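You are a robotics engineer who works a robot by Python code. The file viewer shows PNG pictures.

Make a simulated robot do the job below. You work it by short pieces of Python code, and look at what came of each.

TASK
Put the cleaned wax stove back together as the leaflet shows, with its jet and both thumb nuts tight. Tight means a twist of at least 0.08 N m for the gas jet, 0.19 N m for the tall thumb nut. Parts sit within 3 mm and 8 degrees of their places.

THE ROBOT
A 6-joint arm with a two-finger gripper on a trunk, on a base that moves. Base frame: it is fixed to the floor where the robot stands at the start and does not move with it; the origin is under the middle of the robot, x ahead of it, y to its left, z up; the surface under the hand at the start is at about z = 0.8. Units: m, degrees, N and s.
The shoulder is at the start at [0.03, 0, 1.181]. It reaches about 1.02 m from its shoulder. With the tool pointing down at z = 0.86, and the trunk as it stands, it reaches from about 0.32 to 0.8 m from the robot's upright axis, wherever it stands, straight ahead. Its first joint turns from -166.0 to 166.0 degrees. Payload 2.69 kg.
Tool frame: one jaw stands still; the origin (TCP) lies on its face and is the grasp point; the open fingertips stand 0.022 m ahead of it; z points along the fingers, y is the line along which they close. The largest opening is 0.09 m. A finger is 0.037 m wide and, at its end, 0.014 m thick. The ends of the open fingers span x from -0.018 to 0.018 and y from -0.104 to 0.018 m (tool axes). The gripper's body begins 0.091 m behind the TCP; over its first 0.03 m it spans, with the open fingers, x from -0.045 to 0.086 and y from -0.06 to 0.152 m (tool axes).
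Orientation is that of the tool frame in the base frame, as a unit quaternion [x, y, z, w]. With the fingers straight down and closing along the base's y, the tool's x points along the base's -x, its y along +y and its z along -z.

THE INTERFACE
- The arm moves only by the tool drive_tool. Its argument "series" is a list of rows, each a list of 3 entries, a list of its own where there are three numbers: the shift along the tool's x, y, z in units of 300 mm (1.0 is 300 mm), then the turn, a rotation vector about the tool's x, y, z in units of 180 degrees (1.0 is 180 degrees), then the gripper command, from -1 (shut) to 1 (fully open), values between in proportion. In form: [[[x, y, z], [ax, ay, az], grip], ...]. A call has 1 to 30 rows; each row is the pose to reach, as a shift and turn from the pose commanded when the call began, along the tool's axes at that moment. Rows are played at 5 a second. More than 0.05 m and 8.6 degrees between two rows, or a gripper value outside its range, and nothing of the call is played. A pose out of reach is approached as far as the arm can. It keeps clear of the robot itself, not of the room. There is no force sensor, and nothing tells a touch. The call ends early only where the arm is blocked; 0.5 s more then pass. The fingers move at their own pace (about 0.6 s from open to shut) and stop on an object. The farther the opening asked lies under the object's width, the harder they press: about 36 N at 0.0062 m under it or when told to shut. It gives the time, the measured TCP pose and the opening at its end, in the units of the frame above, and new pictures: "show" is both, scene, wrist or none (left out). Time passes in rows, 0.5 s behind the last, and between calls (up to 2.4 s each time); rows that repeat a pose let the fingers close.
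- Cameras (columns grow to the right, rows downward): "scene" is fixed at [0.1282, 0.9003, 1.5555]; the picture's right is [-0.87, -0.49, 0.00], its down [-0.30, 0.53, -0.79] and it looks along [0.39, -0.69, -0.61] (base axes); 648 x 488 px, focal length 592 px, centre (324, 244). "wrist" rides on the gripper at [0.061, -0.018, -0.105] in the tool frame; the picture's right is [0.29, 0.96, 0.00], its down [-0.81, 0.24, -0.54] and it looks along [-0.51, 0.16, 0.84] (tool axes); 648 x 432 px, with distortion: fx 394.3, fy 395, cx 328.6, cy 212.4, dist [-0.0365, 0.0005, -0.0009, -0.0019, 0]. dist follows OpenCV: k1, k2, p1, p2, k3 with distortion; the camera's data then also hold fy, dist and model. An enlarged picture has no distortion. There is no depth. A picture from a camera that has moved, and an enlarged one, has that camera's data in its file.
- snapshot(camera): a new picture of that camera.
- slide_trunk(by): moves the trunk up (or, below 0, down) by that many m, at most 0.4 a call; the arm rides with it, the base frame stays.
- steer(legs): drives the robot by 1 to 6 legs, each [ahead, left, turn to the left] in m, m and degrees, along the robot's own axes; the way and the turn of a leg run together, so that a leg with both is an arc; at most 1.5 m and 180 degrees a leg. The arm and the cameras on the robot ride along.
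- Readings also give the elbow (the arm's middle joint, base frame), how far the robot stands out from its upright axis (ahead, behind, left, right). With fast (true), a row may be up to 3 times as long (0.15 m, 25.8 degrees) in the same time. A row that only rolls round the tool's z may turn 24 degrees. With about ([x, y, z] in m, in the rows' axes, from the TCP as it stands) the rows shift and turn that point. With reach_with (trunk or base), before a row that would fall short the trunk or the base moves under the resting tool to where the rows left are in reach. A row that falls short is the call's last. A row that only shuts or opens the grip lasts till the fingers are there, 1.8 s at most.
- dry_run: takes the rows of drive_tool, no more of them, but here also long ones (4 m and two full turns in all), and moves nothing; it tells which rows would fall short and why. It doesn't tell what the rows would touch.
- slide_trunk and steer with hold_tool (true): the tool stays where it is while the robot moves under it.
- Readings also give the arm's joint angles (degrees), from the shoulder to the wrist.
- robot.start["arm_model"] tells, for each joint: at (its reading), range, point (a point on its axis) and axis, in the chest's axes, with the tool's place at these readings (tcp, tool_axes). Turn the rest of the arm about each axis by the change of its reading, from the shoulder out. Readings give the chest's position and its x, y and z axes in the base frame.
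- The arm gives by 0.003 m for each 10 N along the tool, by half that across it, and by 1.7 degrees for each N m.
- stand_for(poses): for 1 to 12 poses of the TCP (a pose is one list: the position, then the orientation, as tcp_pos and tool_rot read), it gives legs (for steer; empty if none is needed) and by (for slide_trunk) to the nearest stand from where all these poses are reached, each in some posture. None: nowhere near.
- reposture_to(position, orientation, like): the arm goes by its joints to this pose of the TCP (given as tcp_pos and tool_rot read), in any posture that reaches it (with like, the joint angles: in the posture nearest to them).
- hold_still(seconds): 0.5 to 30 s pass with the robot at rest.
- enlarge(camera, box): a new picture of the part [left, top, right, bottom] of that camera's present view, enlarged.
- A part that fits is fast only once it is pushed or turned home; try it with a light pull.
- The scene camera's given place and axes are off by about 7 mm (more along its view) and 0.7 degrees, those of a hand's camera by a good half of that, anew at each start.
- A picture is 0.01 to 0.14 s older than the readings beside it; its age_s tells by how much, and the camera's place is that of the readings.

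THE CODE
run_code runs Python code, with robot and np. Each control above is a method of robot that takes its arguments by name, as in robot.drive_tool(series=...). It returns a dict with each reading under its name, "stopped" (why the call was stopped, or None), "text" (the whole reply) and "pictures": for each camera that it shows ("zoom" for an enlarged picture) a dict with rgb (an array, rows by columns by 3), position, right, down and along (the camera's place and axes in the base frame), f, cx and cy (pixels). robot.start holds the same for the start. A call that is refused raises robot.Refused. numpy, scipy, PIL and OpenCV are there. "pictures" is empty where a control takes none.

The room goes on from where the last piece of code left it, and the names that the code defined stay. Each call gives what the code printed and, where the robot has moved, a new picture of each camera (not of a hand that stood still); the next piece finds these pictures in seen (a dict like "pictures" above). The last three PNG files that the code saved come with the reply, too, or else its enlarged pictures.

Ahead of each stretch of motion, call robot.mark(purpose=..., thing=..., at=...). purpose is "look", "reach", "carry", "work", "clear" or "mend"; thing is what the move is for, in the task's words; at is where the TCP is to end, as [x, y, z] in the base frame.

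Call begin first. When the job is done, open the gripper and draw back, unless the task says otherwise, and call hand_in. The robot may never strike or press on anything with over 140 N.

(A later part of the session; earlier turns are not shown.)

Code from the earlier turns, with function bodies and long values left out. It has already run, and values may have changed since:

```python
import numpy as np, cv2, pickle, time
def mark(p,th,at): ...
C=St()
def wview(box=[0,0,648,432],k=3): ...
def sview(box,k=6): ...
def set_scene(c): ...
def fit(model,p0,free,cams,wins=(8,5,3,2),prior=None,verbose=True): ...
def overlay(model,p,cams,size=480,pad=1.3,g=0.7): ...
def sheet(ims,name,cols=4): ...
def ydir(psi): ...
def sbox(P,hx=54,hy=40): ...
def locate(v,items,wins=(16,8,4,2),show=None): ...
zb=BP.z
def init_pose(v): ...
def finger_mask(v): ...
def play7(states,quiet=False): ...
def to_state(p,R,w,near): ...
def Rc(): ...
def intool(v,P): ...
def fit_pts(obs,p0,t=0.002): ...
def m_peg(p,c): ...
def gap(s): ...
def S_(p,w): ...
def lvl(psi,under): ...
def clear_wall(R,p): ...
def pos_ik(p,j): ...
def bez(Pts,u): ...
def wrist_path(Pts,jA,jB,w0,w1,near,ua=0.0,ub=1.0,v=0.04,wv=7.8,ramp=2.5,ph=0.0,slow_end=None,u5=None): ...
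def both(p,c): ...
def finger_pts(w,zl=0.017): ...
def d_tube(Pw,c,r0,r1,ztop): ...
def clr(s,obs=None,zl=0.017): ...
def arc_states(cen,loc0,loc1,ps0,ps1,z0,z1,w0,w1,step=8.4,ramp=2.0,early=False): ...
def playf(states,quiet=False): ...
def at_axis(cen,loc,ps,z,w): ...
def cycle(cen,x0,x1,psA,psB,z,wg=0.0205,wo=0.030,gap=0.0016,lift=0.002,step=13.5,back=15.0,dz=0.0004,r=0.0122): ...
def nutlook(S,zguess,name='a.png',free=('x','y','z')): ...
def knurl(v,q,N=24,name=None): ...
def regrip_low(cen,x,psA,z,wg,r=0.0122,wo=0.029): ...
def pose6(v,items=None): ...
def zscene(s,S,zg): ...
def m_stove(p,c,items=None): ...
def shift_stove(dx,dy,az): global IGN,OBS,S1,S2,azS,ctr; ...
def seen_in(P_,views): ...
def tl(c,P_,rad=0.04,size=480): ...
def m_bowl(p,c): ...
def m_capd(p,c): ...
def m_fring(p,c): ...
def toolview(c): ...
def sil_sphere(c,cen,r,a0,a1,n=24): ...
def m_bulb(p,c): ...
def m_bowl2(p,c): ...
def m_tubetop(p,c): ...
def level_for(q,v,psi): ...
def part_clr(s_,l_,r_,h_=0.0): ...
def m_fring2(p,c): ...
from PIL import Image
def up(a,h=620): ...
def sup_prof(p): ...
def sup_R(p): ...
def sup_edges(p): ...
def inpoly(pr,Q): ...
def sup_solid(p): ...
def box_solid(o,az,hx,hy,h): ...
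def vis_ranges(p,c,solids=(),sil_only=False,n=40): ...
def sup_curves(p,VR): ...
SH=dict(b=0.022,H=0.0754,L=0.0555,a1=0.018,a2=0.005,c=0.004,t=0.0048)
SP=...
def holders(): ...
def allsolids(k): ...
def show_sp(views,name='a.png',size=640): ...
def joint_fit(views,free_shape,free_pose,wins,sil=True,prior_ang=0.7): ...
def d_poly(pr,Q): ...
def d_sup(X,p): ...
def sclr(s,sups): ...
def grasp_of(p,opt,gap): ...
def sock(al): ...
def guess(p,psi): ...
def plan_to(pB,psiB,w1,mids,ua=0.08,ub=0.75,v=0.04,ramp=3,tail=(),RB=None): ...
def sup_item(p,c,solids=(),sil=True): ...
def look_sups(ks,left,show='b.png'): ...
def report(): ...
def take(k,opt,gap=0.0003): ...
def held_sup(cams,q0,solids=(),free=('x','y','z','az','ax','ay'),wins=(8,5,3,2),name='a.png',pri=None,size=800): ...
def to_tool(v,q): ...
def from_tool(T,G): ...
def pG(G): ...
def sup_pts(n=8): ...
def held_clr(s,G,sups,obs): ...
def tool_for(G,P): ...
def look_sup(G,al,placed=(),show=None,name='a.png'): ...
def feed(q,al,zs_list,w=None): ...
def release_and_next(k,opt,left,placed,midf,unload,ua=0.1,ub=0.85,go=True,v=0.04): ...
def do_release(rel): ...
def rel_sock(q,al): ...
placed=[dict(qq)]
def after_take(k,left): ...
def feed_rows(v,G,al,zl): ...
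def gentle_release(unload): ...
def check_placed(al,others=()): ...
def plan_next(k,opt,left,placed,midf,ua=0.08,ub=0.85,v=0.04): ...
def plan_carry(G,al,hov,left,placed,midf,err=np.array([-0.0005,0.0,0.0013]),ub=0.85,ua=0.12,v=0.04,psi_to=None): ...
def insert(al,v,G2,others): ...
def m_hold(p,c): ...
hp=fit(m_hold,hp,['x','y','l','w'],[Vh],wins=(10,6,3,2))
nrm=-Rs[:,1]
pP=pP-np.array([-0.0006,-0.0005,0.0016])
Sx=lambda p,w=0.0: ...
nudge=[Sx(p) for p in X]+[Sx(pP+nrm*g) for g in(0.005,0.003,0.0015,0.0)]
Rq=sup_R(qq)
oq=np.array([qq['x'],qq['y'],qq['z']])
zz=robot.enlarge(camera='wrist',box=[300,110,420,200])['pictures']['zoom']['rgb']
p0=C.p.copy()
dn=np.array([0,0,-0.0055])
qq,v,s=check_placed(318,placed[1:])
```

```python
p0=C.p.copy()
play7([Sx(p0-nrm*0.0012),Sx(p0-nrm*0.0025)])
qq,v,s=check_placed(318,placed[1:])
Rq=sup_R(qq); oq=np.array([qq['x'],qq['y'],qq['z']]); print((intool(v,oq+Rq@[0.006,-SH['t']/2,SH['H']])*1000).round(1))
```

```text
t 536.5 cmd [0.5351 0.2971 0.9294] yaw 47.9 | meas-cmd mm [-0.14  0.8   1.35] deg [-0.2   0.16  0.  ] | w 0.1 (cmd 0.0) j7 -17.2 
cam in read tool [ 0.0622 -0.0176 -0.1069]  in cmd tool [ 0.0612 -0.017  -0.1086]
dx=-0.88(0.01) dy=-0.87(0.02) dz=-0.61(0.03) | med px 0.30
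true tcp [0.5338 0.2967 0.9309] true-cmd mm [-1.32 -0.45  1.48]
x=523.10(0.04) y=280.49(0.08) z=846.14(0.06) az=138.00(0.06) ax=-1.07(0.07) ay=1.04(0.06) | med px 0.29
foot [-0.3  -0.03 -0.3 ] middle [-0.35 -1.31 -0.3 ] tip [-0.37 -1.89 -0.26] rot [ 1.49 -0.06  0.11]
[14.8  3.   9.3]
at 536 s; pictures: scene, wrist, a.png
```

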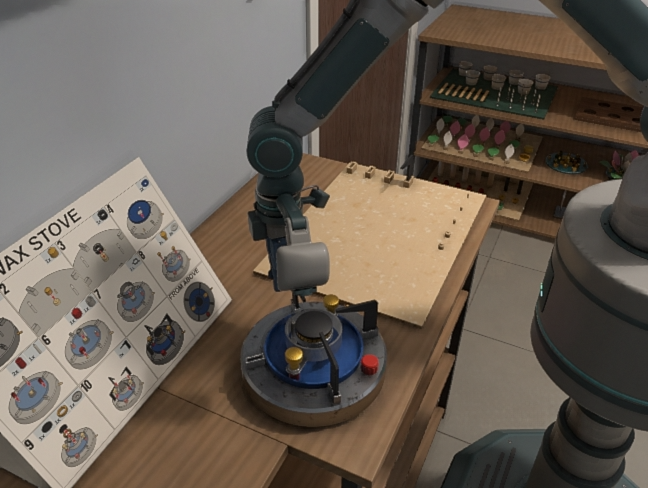

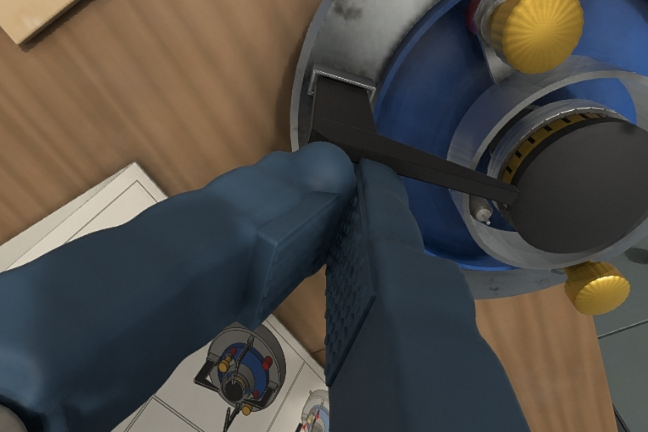

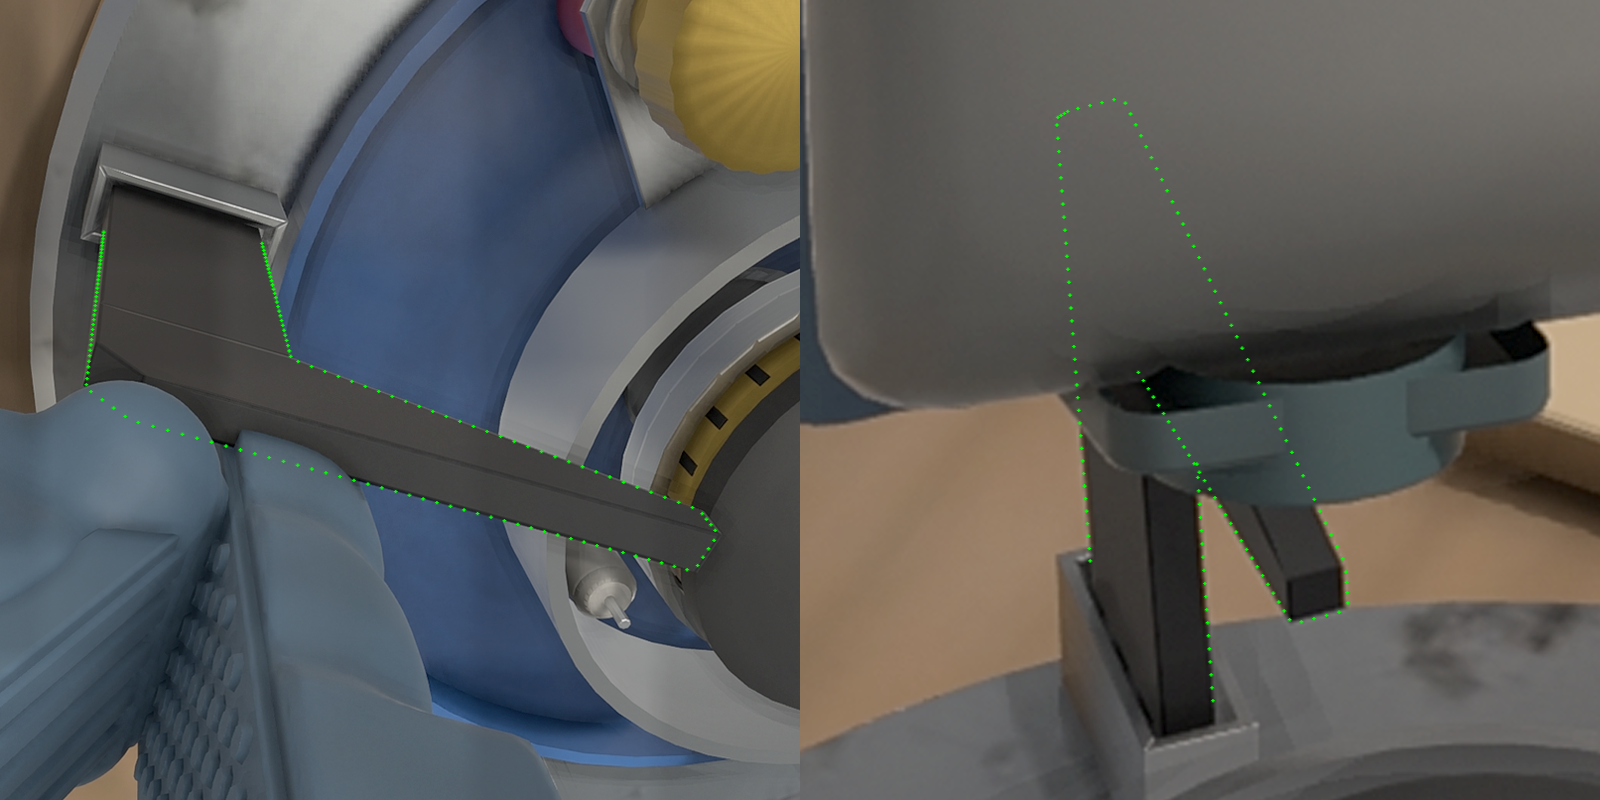

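```python
p0=C.p.copy()
play7([Sx(p0-nrm*0.001),Sx(p0-nrm*0.0019),Sx(p0-nrm*0.0019),Sx(p0-nrm*0.0005),Sx(p0+nrm*0.003+[0,0,0.001]),Sx(p0+nrm*0.006+[0,0,0.009],0.008),Sx(p0+nrm*0.006+[0,0,0.024],0.016)])
qq,v,s=check_placed(318,placed[1:])
```

```text
t 538.4 cmd [0.5392 0.3016 0.9534] yaw 47.9 | meas-cmd mm [-0.06  0.44  1.25] deg [-0.35  0.22  0.  ] | w 16.0 (cmd 16.0) j7 -17.0 
cam in read tool [ 0.0618 -0.0194 -0.1061]  in cmd tool [ 0.0607 -0.0189 -0.1079]
dx=-0.65(0.01) dy=-0.55(0.02) dz=0.50(0.03) | med px 0.39
true tcp [0.5387 0.3009 0.9557] true-cmd mm [-0.47 -0.66  2.27]
x=523.14(0.04) y=280.19(0.06) z=845.96(0.06) az=138.07(0.03) ax=0.17(0.06) ay=-0.03(0.05) | med px 0.29
foot [-0.52  0.16 -0.47] middle [-0.6   0.33 -0.45] tip [-0.64  0.53 -0.38] rot [-0.15 -0.09  0.18]
at 538 s; pictures: scene, wrist, a.png
```

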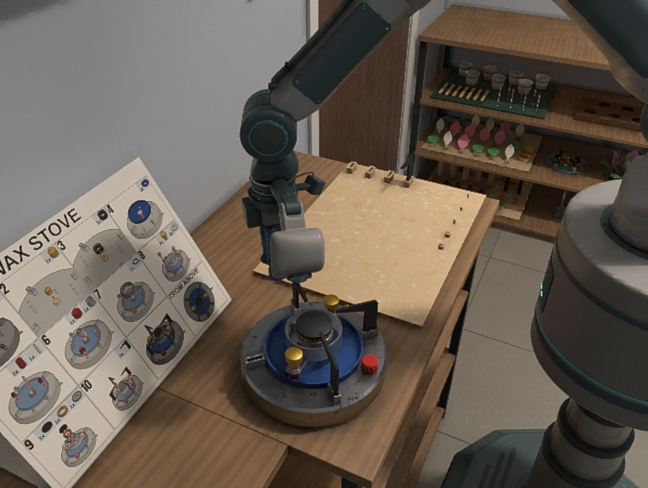

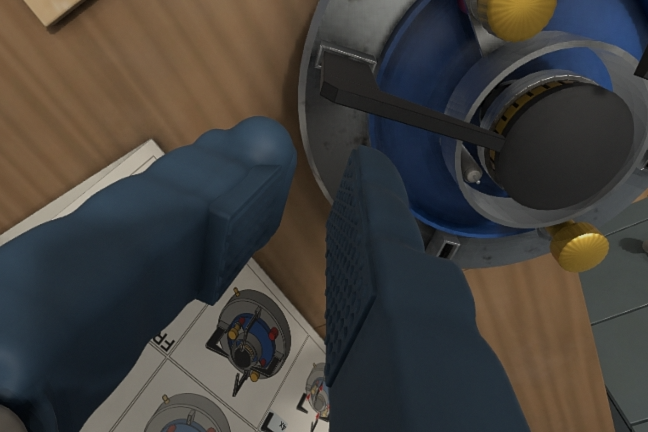

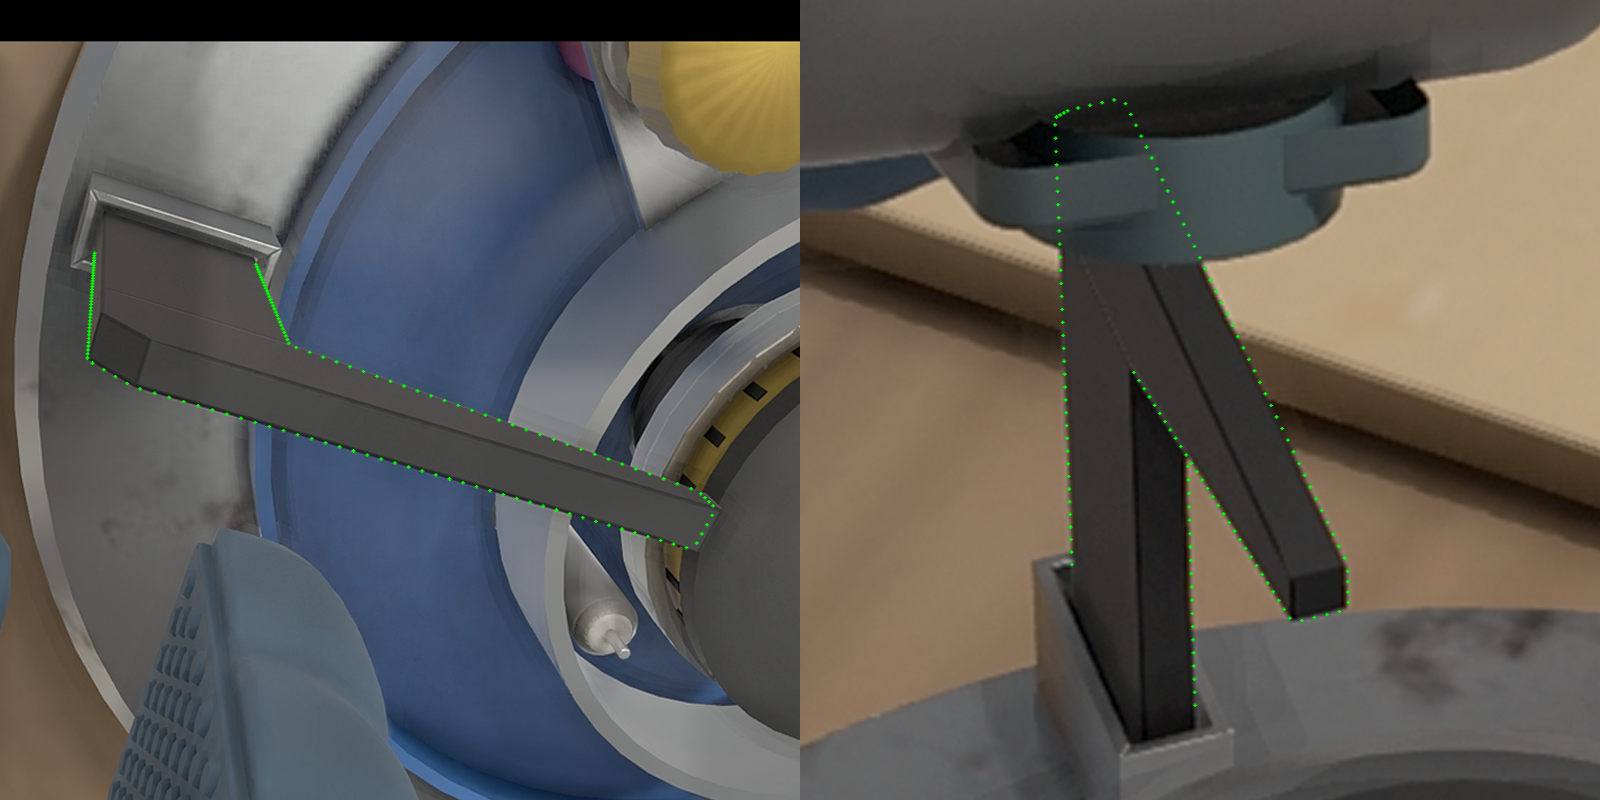

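```python
placed[0]=dict(qq)
SP0_now=dict(SP[0]); SP[0].update(x=hp['x'],y=hp['y'],az=92.8,ax=0.,ay=0.)
st=plan_next(0,'B',[SP0_now],placed,lambda a,b:[a+[0.005,-0.01,0.025],a+[0.01,-0.16,0.025],b+[-0.003,0.09,0.055],b+[0,0,0.035]],ua=0.05,ub=0.88)
st[:,:3]+=np.linspace(0,1,len(st))[:,None]*np.array([0.0007,0.0008,-0.0006])
ok=all(min(sclr(s_,[SP0_now]+placed))>5 for s_ in st); print(ok)
if ok:
    mark('mend','pot support',grasp_of(SP[0],'B',0.0003)[0])
    play7(st)
    v=wview([0,0,648,432]); init_pose(v); v.occ=finger_mask(v)
    locate(v,[(m_hold,dict(hp,ks=[1,2,3]))],wins=(24,12,6,3,2),show='b.png'); C.err=v.T[0]-C.p
    s=set_scene(sview(sbox(np.array([0.527,-0.22,0.85]),45,40)))
    q=held_sup([v,s],SP0_now,holders(),wins=(14,8,5,3,2))
```

```text
[ 0.5405  0.2943  0.9597 46.9153  0.016   0.1233 -0.2152] fingers [16.1, 28.9] [61. 85.]
[ 0.5418  0.2775  0.9648 41.8696  0.016   0.1258 -0.2427] fingers [21.4, 39.8] [67. 90.]
[ 0.5427  0.2497  0.9687 34.4544  0.016  -0.0216  0.0249] fingers [32.6, 58.0] [ 75. 101.]
[ 0.5431  0.2206  0.9707 27.0442  0.016  -0.186   0.4065] fingers [51.5, 80.5] [ 88. 117.]
[ 0.5432  0.191   0.9719 19.6343  0.016  -0.3132  0.8092] fingers [75.5, 106.7] [106. 136.]
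[ 0.5431  0.1612  0.9723 12.222   0.016  -0.3856  1.1884] fingers [102.6, 134.7] [127. 156.]
[ 0.5428  0.1314  0.9723  4.8066  0.016  -0.4007  1.5166] fingers [130.4, 163.3] [149. 179.]
[ 0.5423  0.1017  0.9719 -2.6119  0.016  -0.3641  1.7753] fingers [157.3, 190.6] [172. 202.]
[  0.5418   0.0721   0.9712 -10.0329   0.016   -0.2863   1.9511] fingers [183.5, 216.4] [197. 225.]
[  0.5412   0.0427   0.9702 -17.4554   0.016   -0.1809   2.0353] fingers [210.1, 194.2] [222. 249.]
[  0.5406   0.0134   0.9689 -24.8782   0.016   -0.0636   2.0229] fingers [195.9, 166.1] [248. 273.]
[  0.54    -0.0157   0.9672 -32.3002   0.016    0.0489   1.9126] fingers [165.9, 139.7] [275. 297.]
[  0.5393  -0.0446   0.9652 -39.7201   0.016    0.1404   1.7067] fingers [136.6, 114.4] [302. 321.]
[  0.5386  -0.0735   0.9629 -47.137    0.016    0.1955   1.4117] fingers [108.3, 90.9] [330. 346.]
[  0.5379  -0.1022   0.96   -54.55     0.016    0.2012   1.0379] fingers [81.7, 70.3] [358. 370.]
[  0.5373  -0.1307   0.9564 -61.959    0.016    0.1483   0.6018] fingers [58.6, 54.1] [386. 394.]
[  0.5367  -0.1589   0.952  -69.3648   0.016    0.0344   0.128 ] fingers [43.9, 46.8] [415. 419.]
[  0.5362  -0.1867   0.9461 -76.7699   0.016   -0.1304  -0.3403] fingers [36.1, 41.4] [443. 443.]
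[  0.5359  -0.2135   0.9371 -84.1809   0.016   -0.2991  -0.6984] fingers [27.1, 33.6] [470. 467.]
[  0.536   -0.2312   0.9239 -86.9637   0.016   -0.2002  -0.4365] fingers [14.5, 22.5] [487. 482.]
[  0.536   -0.2337   0.9153 -87.1973   0.016   -0.      -0.    ] fingers [6.9, 15.8] [490. 484.]
[-30.  45.   0.  93.   0.  42. -18.] [ 25.  45.   0. 100.   0.  35.  62.] 21 every row is in reach
True
t 543.6 cmd [ 0.5367 -0.2329  0.9147] yaw -87.2 | meas-cmd mm [-1.61 -0.87  2.15] deg [ 0.08 -0.08  0.11] | w 16.0 (cmd 16.0) j7 61.9 
cam in read tool [ 0.063  -0.0194 -0.1061]  in cmd tool [ 0.062  -0.0213 -0.1083]
dx=-0.39(0.05) dy=-0.16(0.03) dz=0.25(0.08) | med px 0.22
true tcp [ 0.5342 -0.233   0.9176] true-cmd mm [-2.54 -0.1   2.99]
x=527.52(0.06) y=-237.17(0.14) z=813.93(0.07) az=90.88(0.03) ax=-0.41(0.11) ay=0.01(0.05) | med px 0.19
at 544 s; pictures: scene, wrist, b.png, a.png
```

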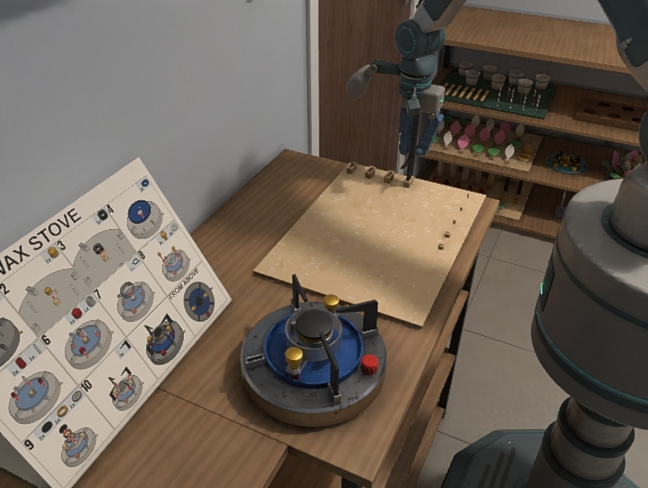

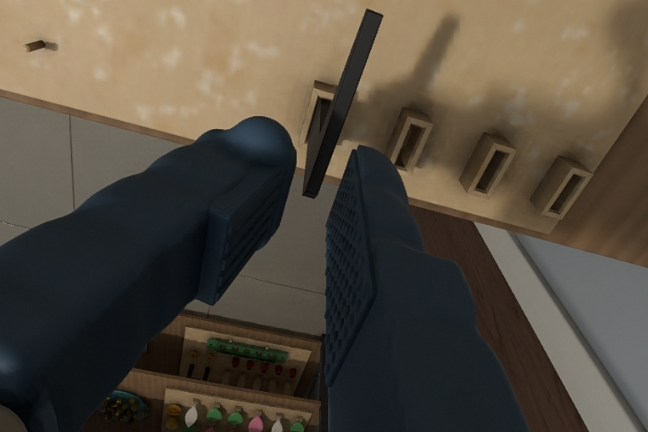

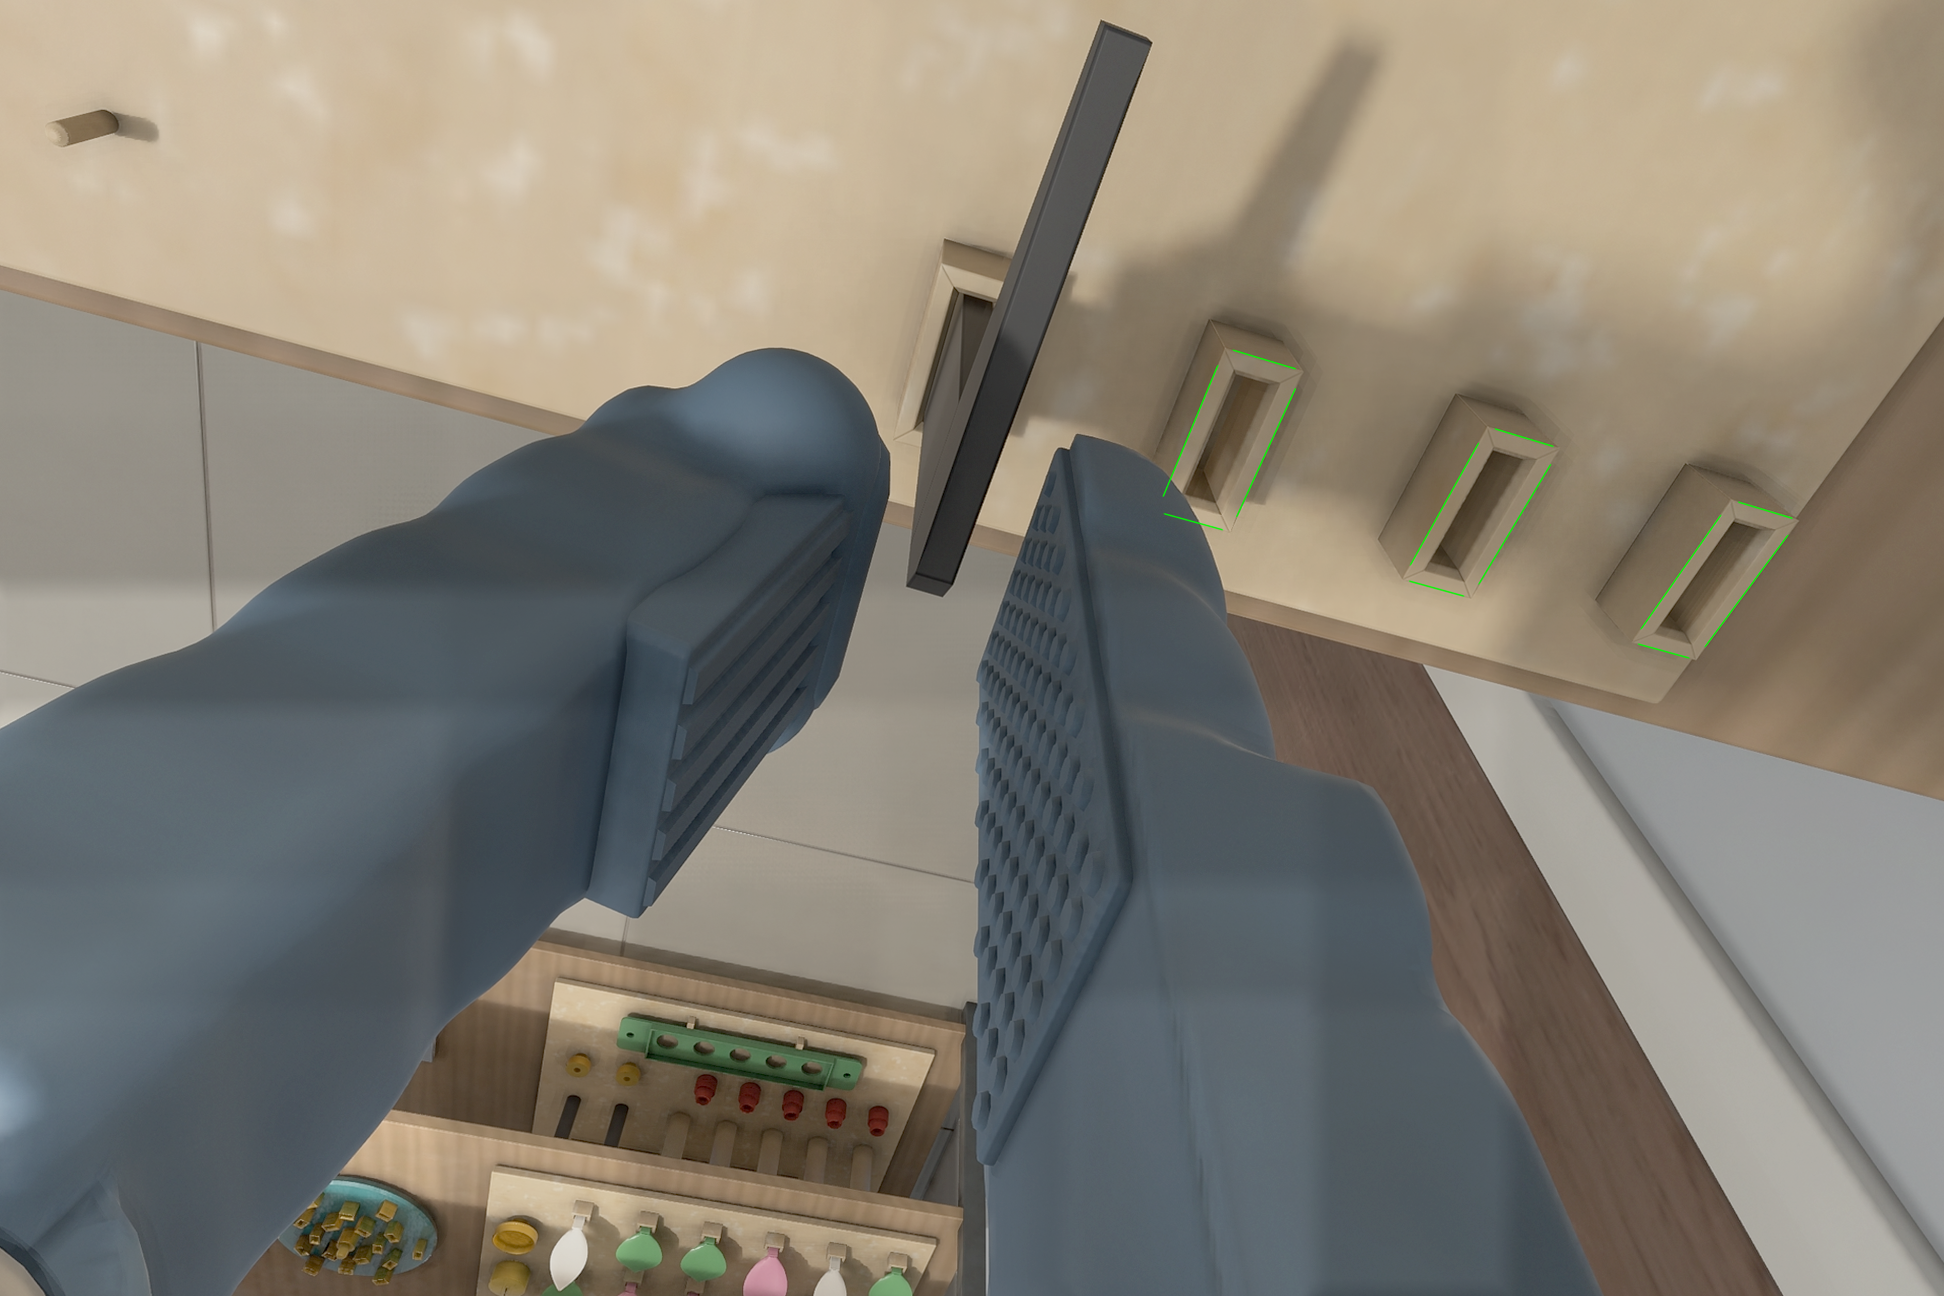

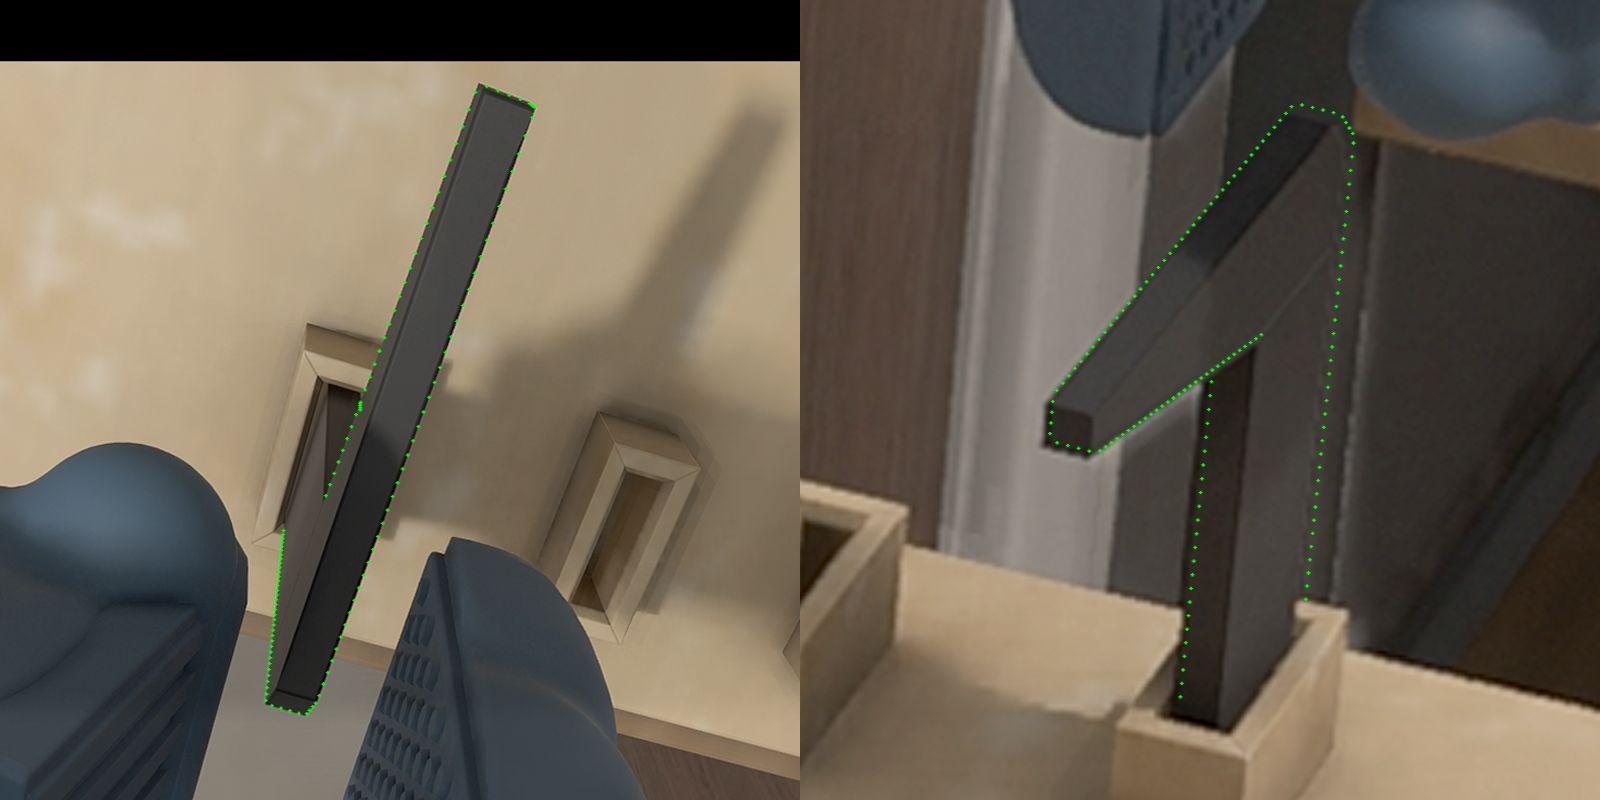

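```python
Gn=(np.array([0.0,-0.0028,SH['H']-0.016]), np.array([[1,0,0],[0,-1,0.006],[0,-0.006,-1.0]]))
U_,_,Vt_=np.linalg.svd(Gn[1]); Gn=(Gn[0],U_@Vt_); print(np.linalg.det(Gn[1]),Gn[1][:,2])
pT,RT=tool_for(Gn,dict(SP[0],y=SP[0]['y']-0.0001,z=zb+0.0008))
sg=to_state(C.p+pT-v.T[0],RT@v.T[1].T@Rc(),0.0,C.psi); pg=sg[:3]; y=ydir(C.psi); p0=C.p.copy(); h=p0[2]-pg[2]; print(sg,h)
S=lambda p,w: np.r_[p,sg[3],w,sg[5:7]]
off=lambda f,g: pg+np.array([0,0,h*f])+y*g
mark('mend','pot support',pg)
play7([S(0.5*(p0+off(1,0.0035))-[0,0,h*0.14],0.016),S(off(0.55,0.0034),0.016),S(off(0.24,0.0026),0.016),S(off(0.05,0.0012),0.012),S(pg,0.008),S(pg,0.0)])
def look_hold(q0,name='a.png'):
    v=wview([0,0,648,432]); init_pose(v); v.occ=finger_mask(v)
    locate(v,[(m_hold,dict(hp,ks=[1,2,3]))],wins=(20,10,6,3,2)); C.err=v.T[0]-C.p
    q=held_sup([v],q0(v) if callable(q0) else q0,holders(),wins=(20,12,6,3,2),name=name); G=to_tool(v,q); pG(G); return v,q,G
v,q,G=look_hold(lambda v: from_tool(v.T,Gn),'b.png')
p0=C.p.copy()
play7([S_(p0+[0,0,0.002],0.0),S_(p0+[0,0,0.006],0.0)])
v,q,G1=look_hold(lambda v: from_tool(v.T,G))
```

```text
1.0000000000000002 [ 0.     0.006 -1.   ]
[  0.5324  -0.2368   0.8699 -87.4036   0.      -0.0015  -0.3209] 0.0447728611542999
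t 545.1 cmd [ 0.5324 -0.2368  0.8699] yaw -87.4 | meas-cmd mm [-1.14 -0.23  3.62] deg [-0.    0.48 -0.17] | w 5.0 (cmd 0.0) j7 62.4 
cam in read tool [ 0.0616 -0.0191 -0.105 ]  in cmd tool [ 0.0614 -0.0192 -0.1088]
dx=-0.50(0.05) dy=-0.22(0.03) dz=0.02(0.06) | med px 0.23
true tcp [ 0.5305 -0.2371  0.8736] true-cmd mm [-1.9  -0.3   3.74]
x=527.38(0.08) y=-235.73(0.17) z=812.74(0.17) az=93.18(0.04) ax=-0.66(0.14) ay=0.67(0.08) | med px 0.26
foot in tool mm [ 1.62 -2.99 60.89] axes x [ 0.9999 -0.0119  0.0086] z [ 0.0087  0.0104 -0.9999]
t 545.9 cmd [ 0.5324 -0.2368  0.8759] yaw -87.4 | meas-cmd mm [-1.24  0.17  2.22] deg [-0.16  0.32 -0.  ] | w 4.4 (cmd 0.0) j7 62.5 
cam in read tool [ 0.0615 -0.0183 -0.1051]  in cmd tool [ 0.062  -0.0189 -0.1072]
dx=-1.35(0.05) dy=-0.43(0.03) dz=-0.05(0.06) | med px 0.25
true tcp [ 0.5301 -0.2369  0.8778] true-cmd mm [-2.3  -0.09  1.95]
x=527.10(0.07) y=-235.33(0.15) z=816.32(0.08) az=93.25(0.04) ax=-0.61(0.13) ay=0.61(0.06) | med px 0.23
foot in tool mm [ 1.8  -2.98 61.5 ] axes x [ 0.9999 -0.0107  0.0079] z [ 0.008   0.0115 -0.9999]
at 546 s; pictures: scene, wrist, b.png, a.png
```

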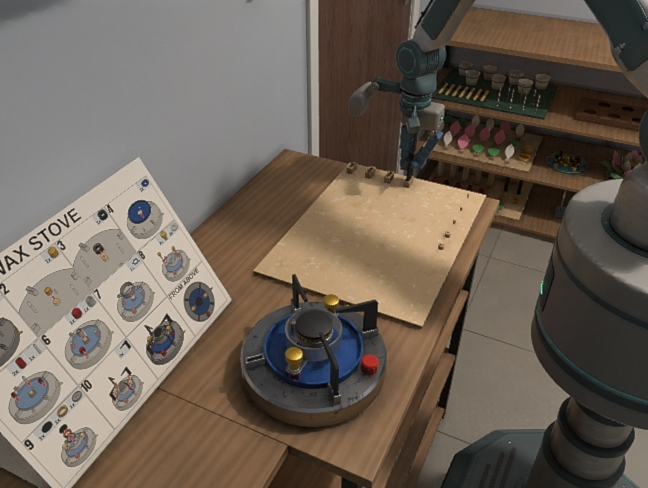

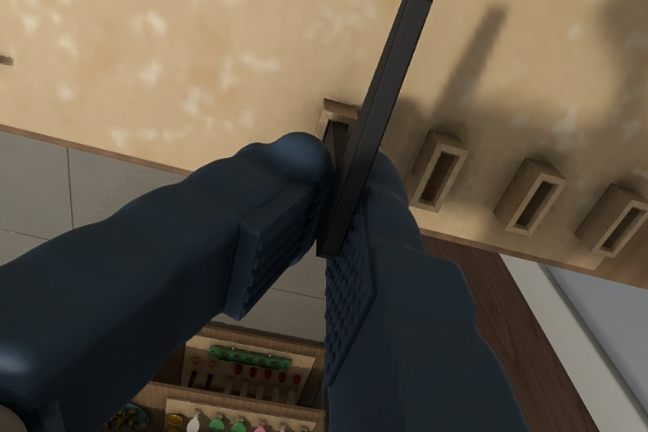

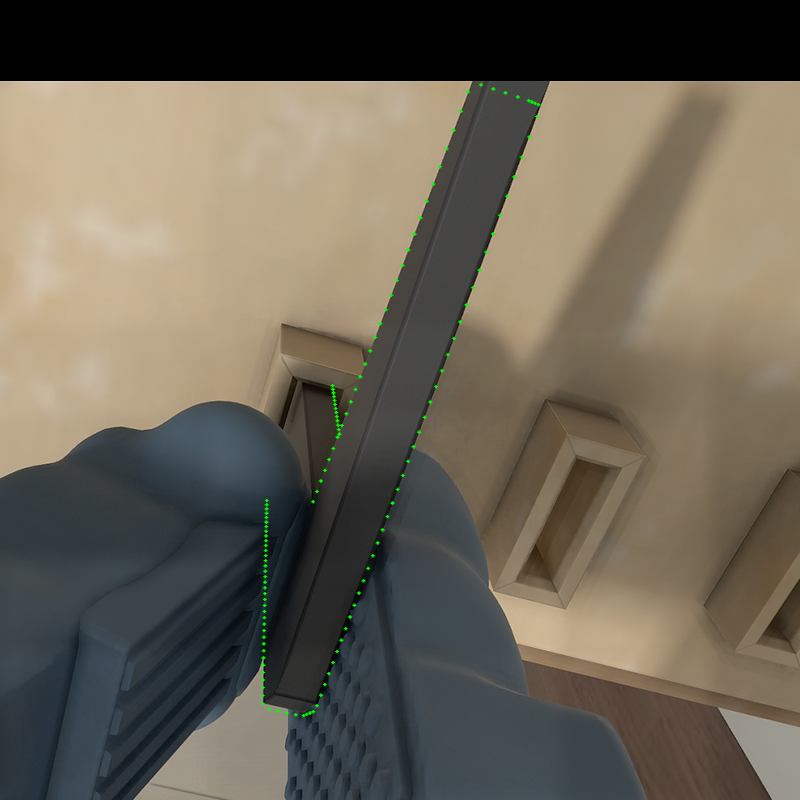

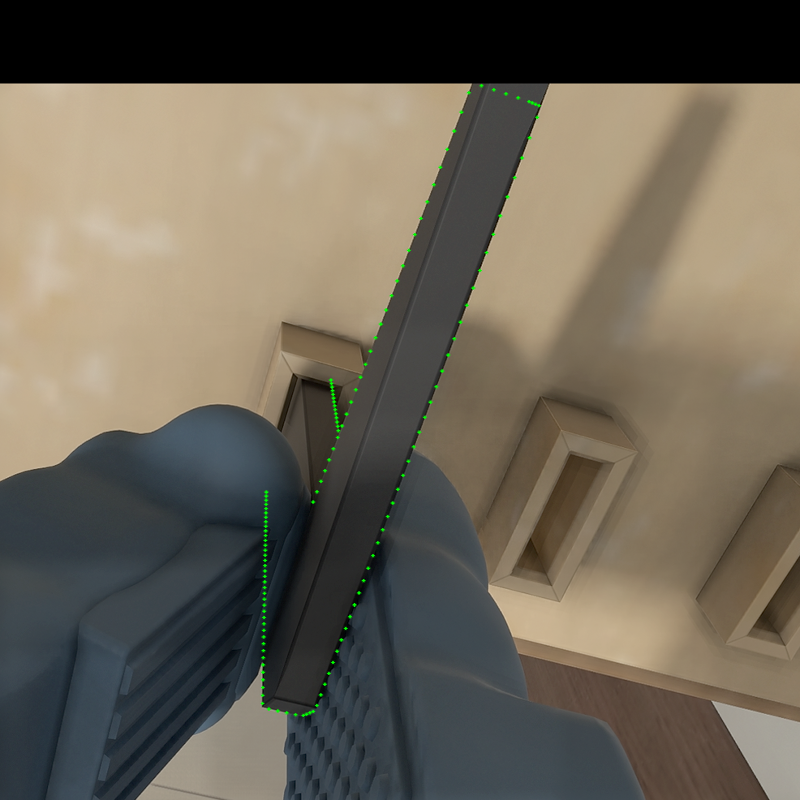

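```python
p0=C.p.copy()
mark('carry','pot support',np.array([0.5139,0.4142,0.905]))
play7([S_(p0+[0,0,z_],0.0) for z_ in (0.003,0.007,0.011,0.016,0.022)])
v=wview([0,0,648,432]); init_pose(v); v.occ=finger_mask(v)
locate(v,[(m_hold,dict(hp,ks=[1,2,3]))],wins=(20,10,6,3,2)); C.err=v.T[0]-C.p
s=set_scene(sview(sbox(np.array([0.527,-0.22,0.87]),45,40)))
q=held_sup([v,s],from_tool(v.T,G1),holders(),wins=(20,12,6,3,2)); G=to_tool(v,q); pG(G)
```

```text
t 547.4 cmd [ 0.5324 -0.2368  0.8979] yaw -87.4 | meas-cmd mm [-1.34 -1.03  1.52] deg [ 0.08  0.4  -0.17] | w 4.4 (cmd 0.0) j7 62.2 
cam in read tool [ 0.0612 -0.0197 -0.1054]  in cmd tool [ 0.0601 -0.0201 -0.1072]
dx=-0.67(0.05) dy=0.44(0.03) dz=0.27(0.07) | med px 0.25
true tcp [ 0.5299 -0.2375  0.9   ] true-cmd mm [-2.54 -0.69  2.11]
x=527.20(0.04) y=-237.16(0.09) z=839.43(0.07) az=92.83(0.03) ax=-2.38(0.09) ay=0.21(0.04) | med px 0.36
foot in tool mm [ 0.56 -2.66 60.55] axes x [ 0.9992 -0.0051  0.0389] z [ 0.039   0.005  -0.9992]
at 547 s; pictures: scene, wrist, a.png
```

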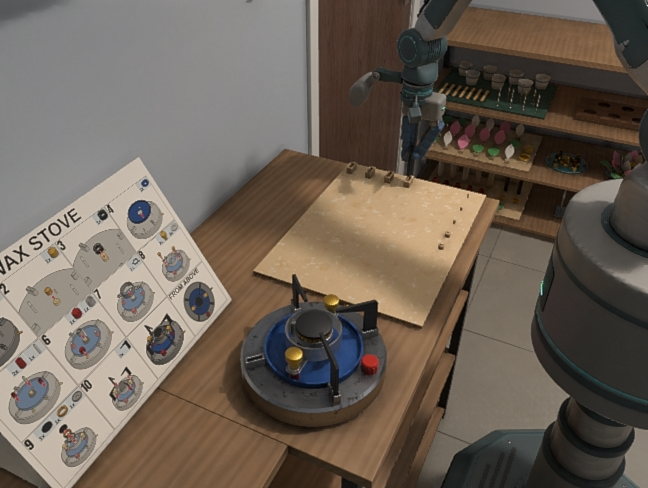

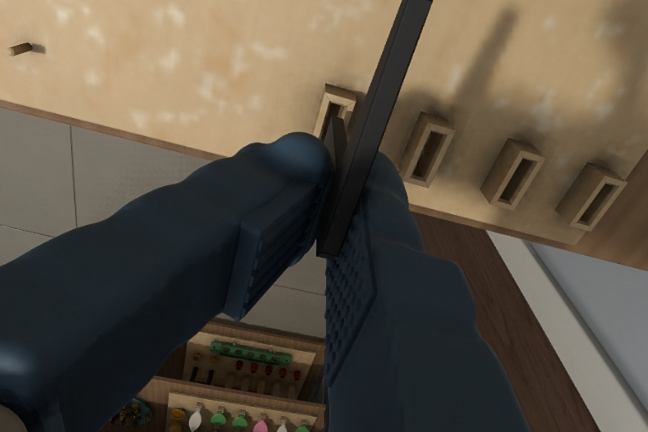

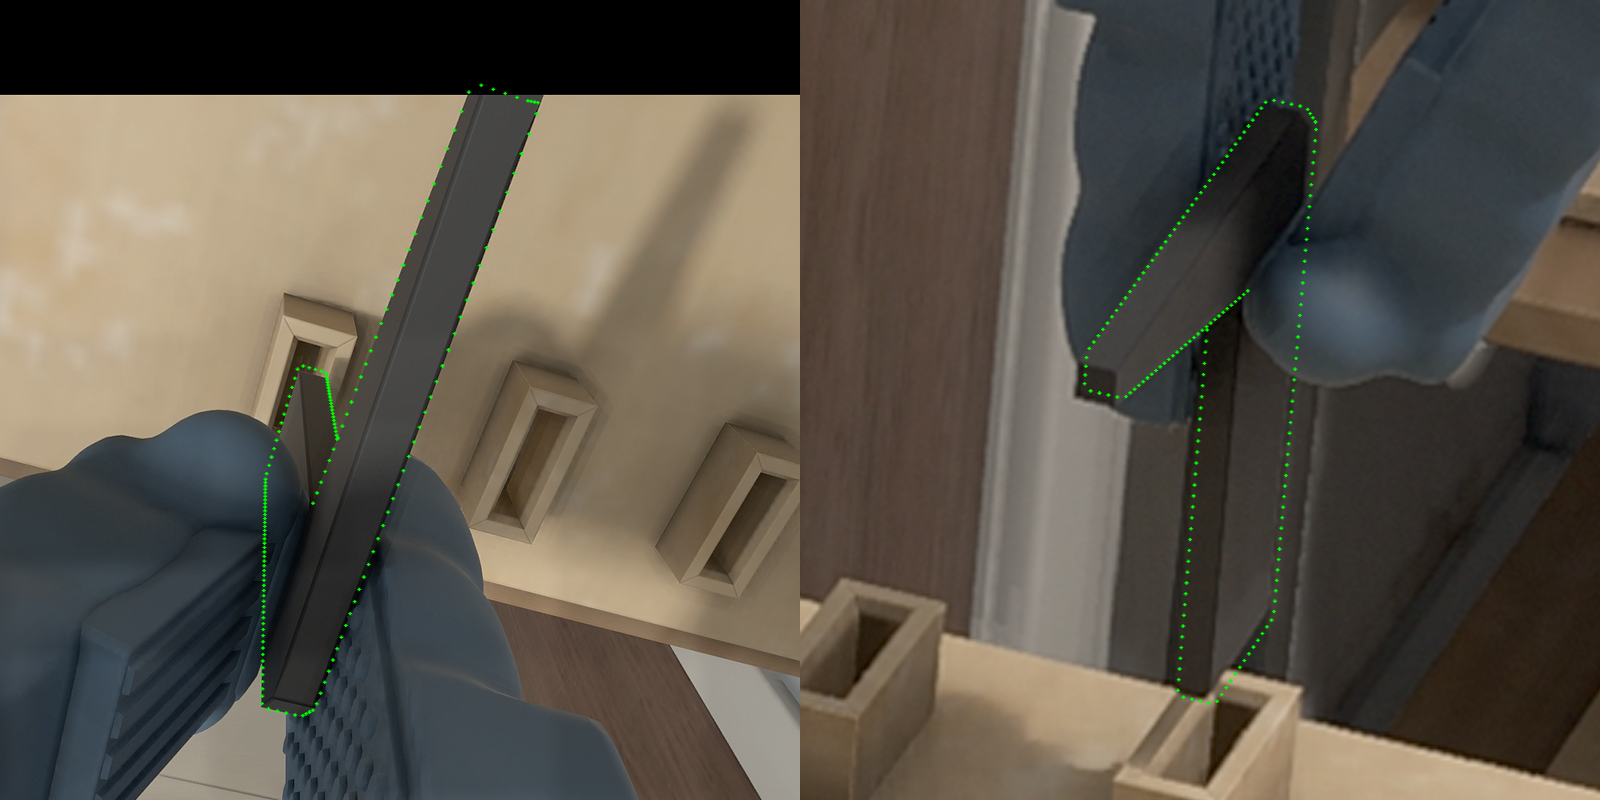

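```python
def held_B(v,q0,solids=(),name='a.png',pri=None,wins=(14,8,5,3,2),cams=None):
    cams=cams or [v]
    VRs={}
    for c in cams:
        VR=vis_ranges(q0,c,solids,sil_only=True); out=[]
        for (i,u0,u1,n),Pn in zip(VR,sup_curves(q0,VR)):
            if c is v:
                ok=c.proj(Pn)[:,1]>45
                if ok.sum()<3: continue
                uu=np.linspace(u0,u1,n)[ok]; out.append((i,uu.min(),uu.max(),max(int(ok.sum()),8)))
            else: out.append((i,u0,u1,n))
        VRs[id(c.img)]=out
    model=lambda p,c: sup_curves(p,VRs[id(c.img)])
    free=('x','y','z','az','ax','ay'); pr={k:(q0[k],1.5 if k[0]=='a' else 0.002) for k in free}; pr.update(pri or {})
    q=fit(model,dict(q0),list(free),cams,wins=wins,prior=pr)
    if name: sheet(overlay(model,q,cams,pad=1.1,size=950),name)
    return q
for G0 in (Gn,G):
    q=held_B(v,from_tool(v.T,G0),holders()); Gb=to_tool(v,q); pG(Gb)
zz=robot.enlarge(camera='wrist',box=[285,95,405,275])['pictures']['zoom']['rgb']
Image.fromarray(np.clip(255*(zz/255.)**0.45,0,255).astype(np.uint8)).resize((1296,972)).save('b.png')
```

```text
x=527.43(0.03) y=-237.47(0.08) z=840.78(0.19) az=93.19(0.04) ax=-0.55(0.06) ay=-0.16(0.04) | med px 0.32
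foot in tool mm [ 0.24 -2.44 59.2 ] axes x [ 0.9999 -0.0113  0.0073] z [ 0.0073 -0.0029 -1.    ]
x=527.37(0.03) y=-237.75(0.06) z=840.45(0.18) az=92.51(0.03) ax=-3.59(0.09) ay=-0.16(0.03) | med px 0.21
foot in tool mm [-0.04 -2.51 59.54] axes x [0.9982 0.0006 0.0604] z [ 0.0604 -0.0005 -0.9982]
at 547 s; pictures: a.png, b.png
```

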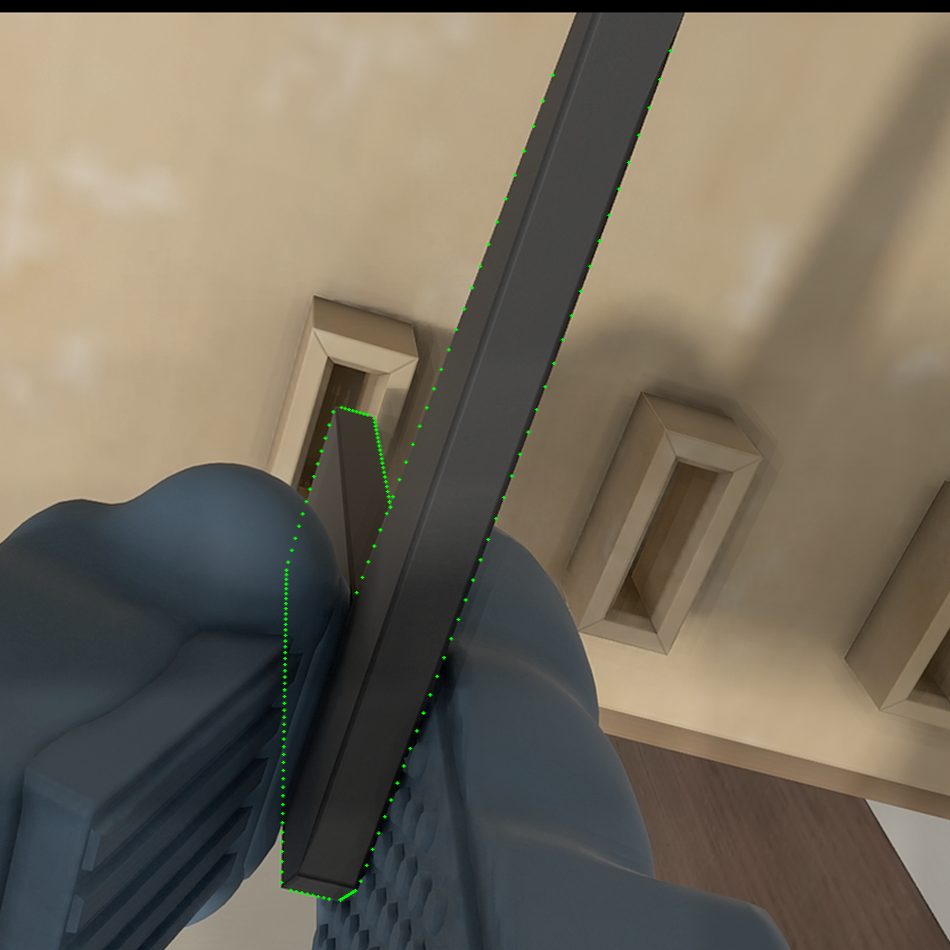

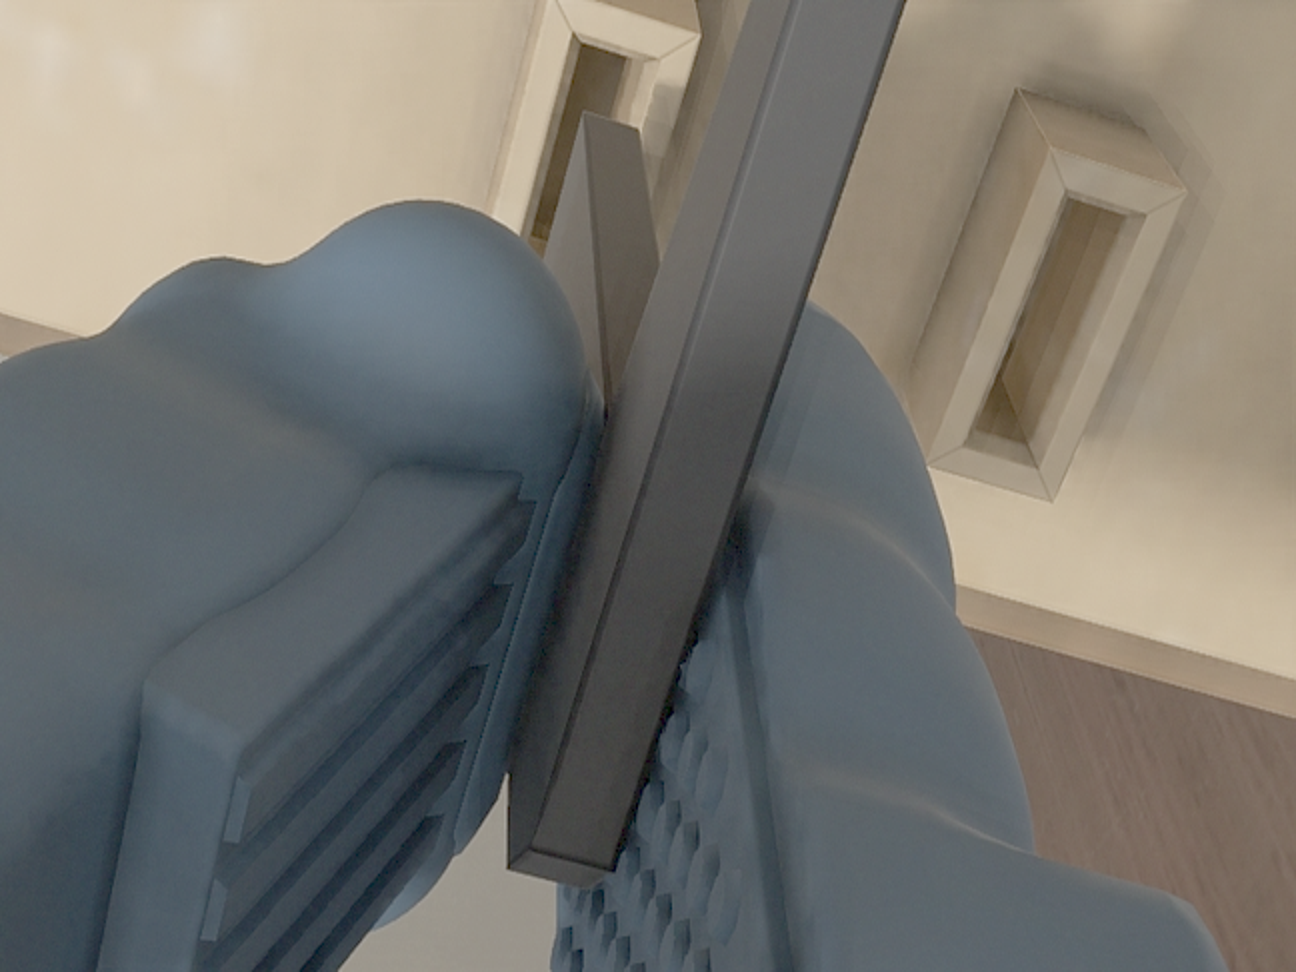

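```python
def held_two(v,s,q0,solids=(),name='a.png',off=0.0006,wins=(12,8,5,3,2)):
    """one pose, but the scene view may be offset a little from the hand view"""
    VRs={}
    for c in (v,s):
        VR=vis_ranges(q0,c,solids,sil_only=False if c is s else True); out=[]
        for (i,u0,u1,n),Pn in zip(VR,sup_curves(q0,VR)):
            if c is v:
                ok=c.proj(Pn)[:,1]>45
                if ok.sum()<3: continue
                uu=np.linspace(u0,u1,n)[ok]; out.append((i,uu.min(),uu.max(),max(int(ok.sum()),8)))
            else: out.append((i,u0,u1,n))
        VRs[id(c.img)]=out
    def model(p,c):
        d=np.array([p['dx'],p['dy'],p['dz']]) if c.img is s.img else 0
        return [P+d for P in sup_curves(p,VRs[id(c.img)])]
    free=('x','y','z','az','ax','ay','dx','dy','dz'); p0_=dict(q0,dx=0.0005,dy=0.,dz=-0.0005); pr={k:(p0_[k],1.5 if k[0]=='a' else off if k[0]=='d' else 0.002) for k in free}
    q=fit(model,p0_,list(free),[v,s],wins=wins,prior=pr)
    if name: sheet(overlay(model,q,[v,s],pad=1.1,size=900),name)
    return q
q2=held_two(v,s,q,holders()); pG(to_tool(v,q2))
```

```text
x=527.41(0.03) y=-237.80(0.06) z=840.47(0.14) az=92.52(0.03) ax=-3.64(0.07) ay=-0.19(0.03) dx=0.67(0.06) dy=0.19(0.17) dz=-0.82(0.12) | med px 0.26
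foot in tool mm [-0.09 -2.47 59.52] axes x [0.9981 0.0006 0.0613] z [ 0.0613 -0.0009 -0.9981]
at 547 s; pictures: a.png
```

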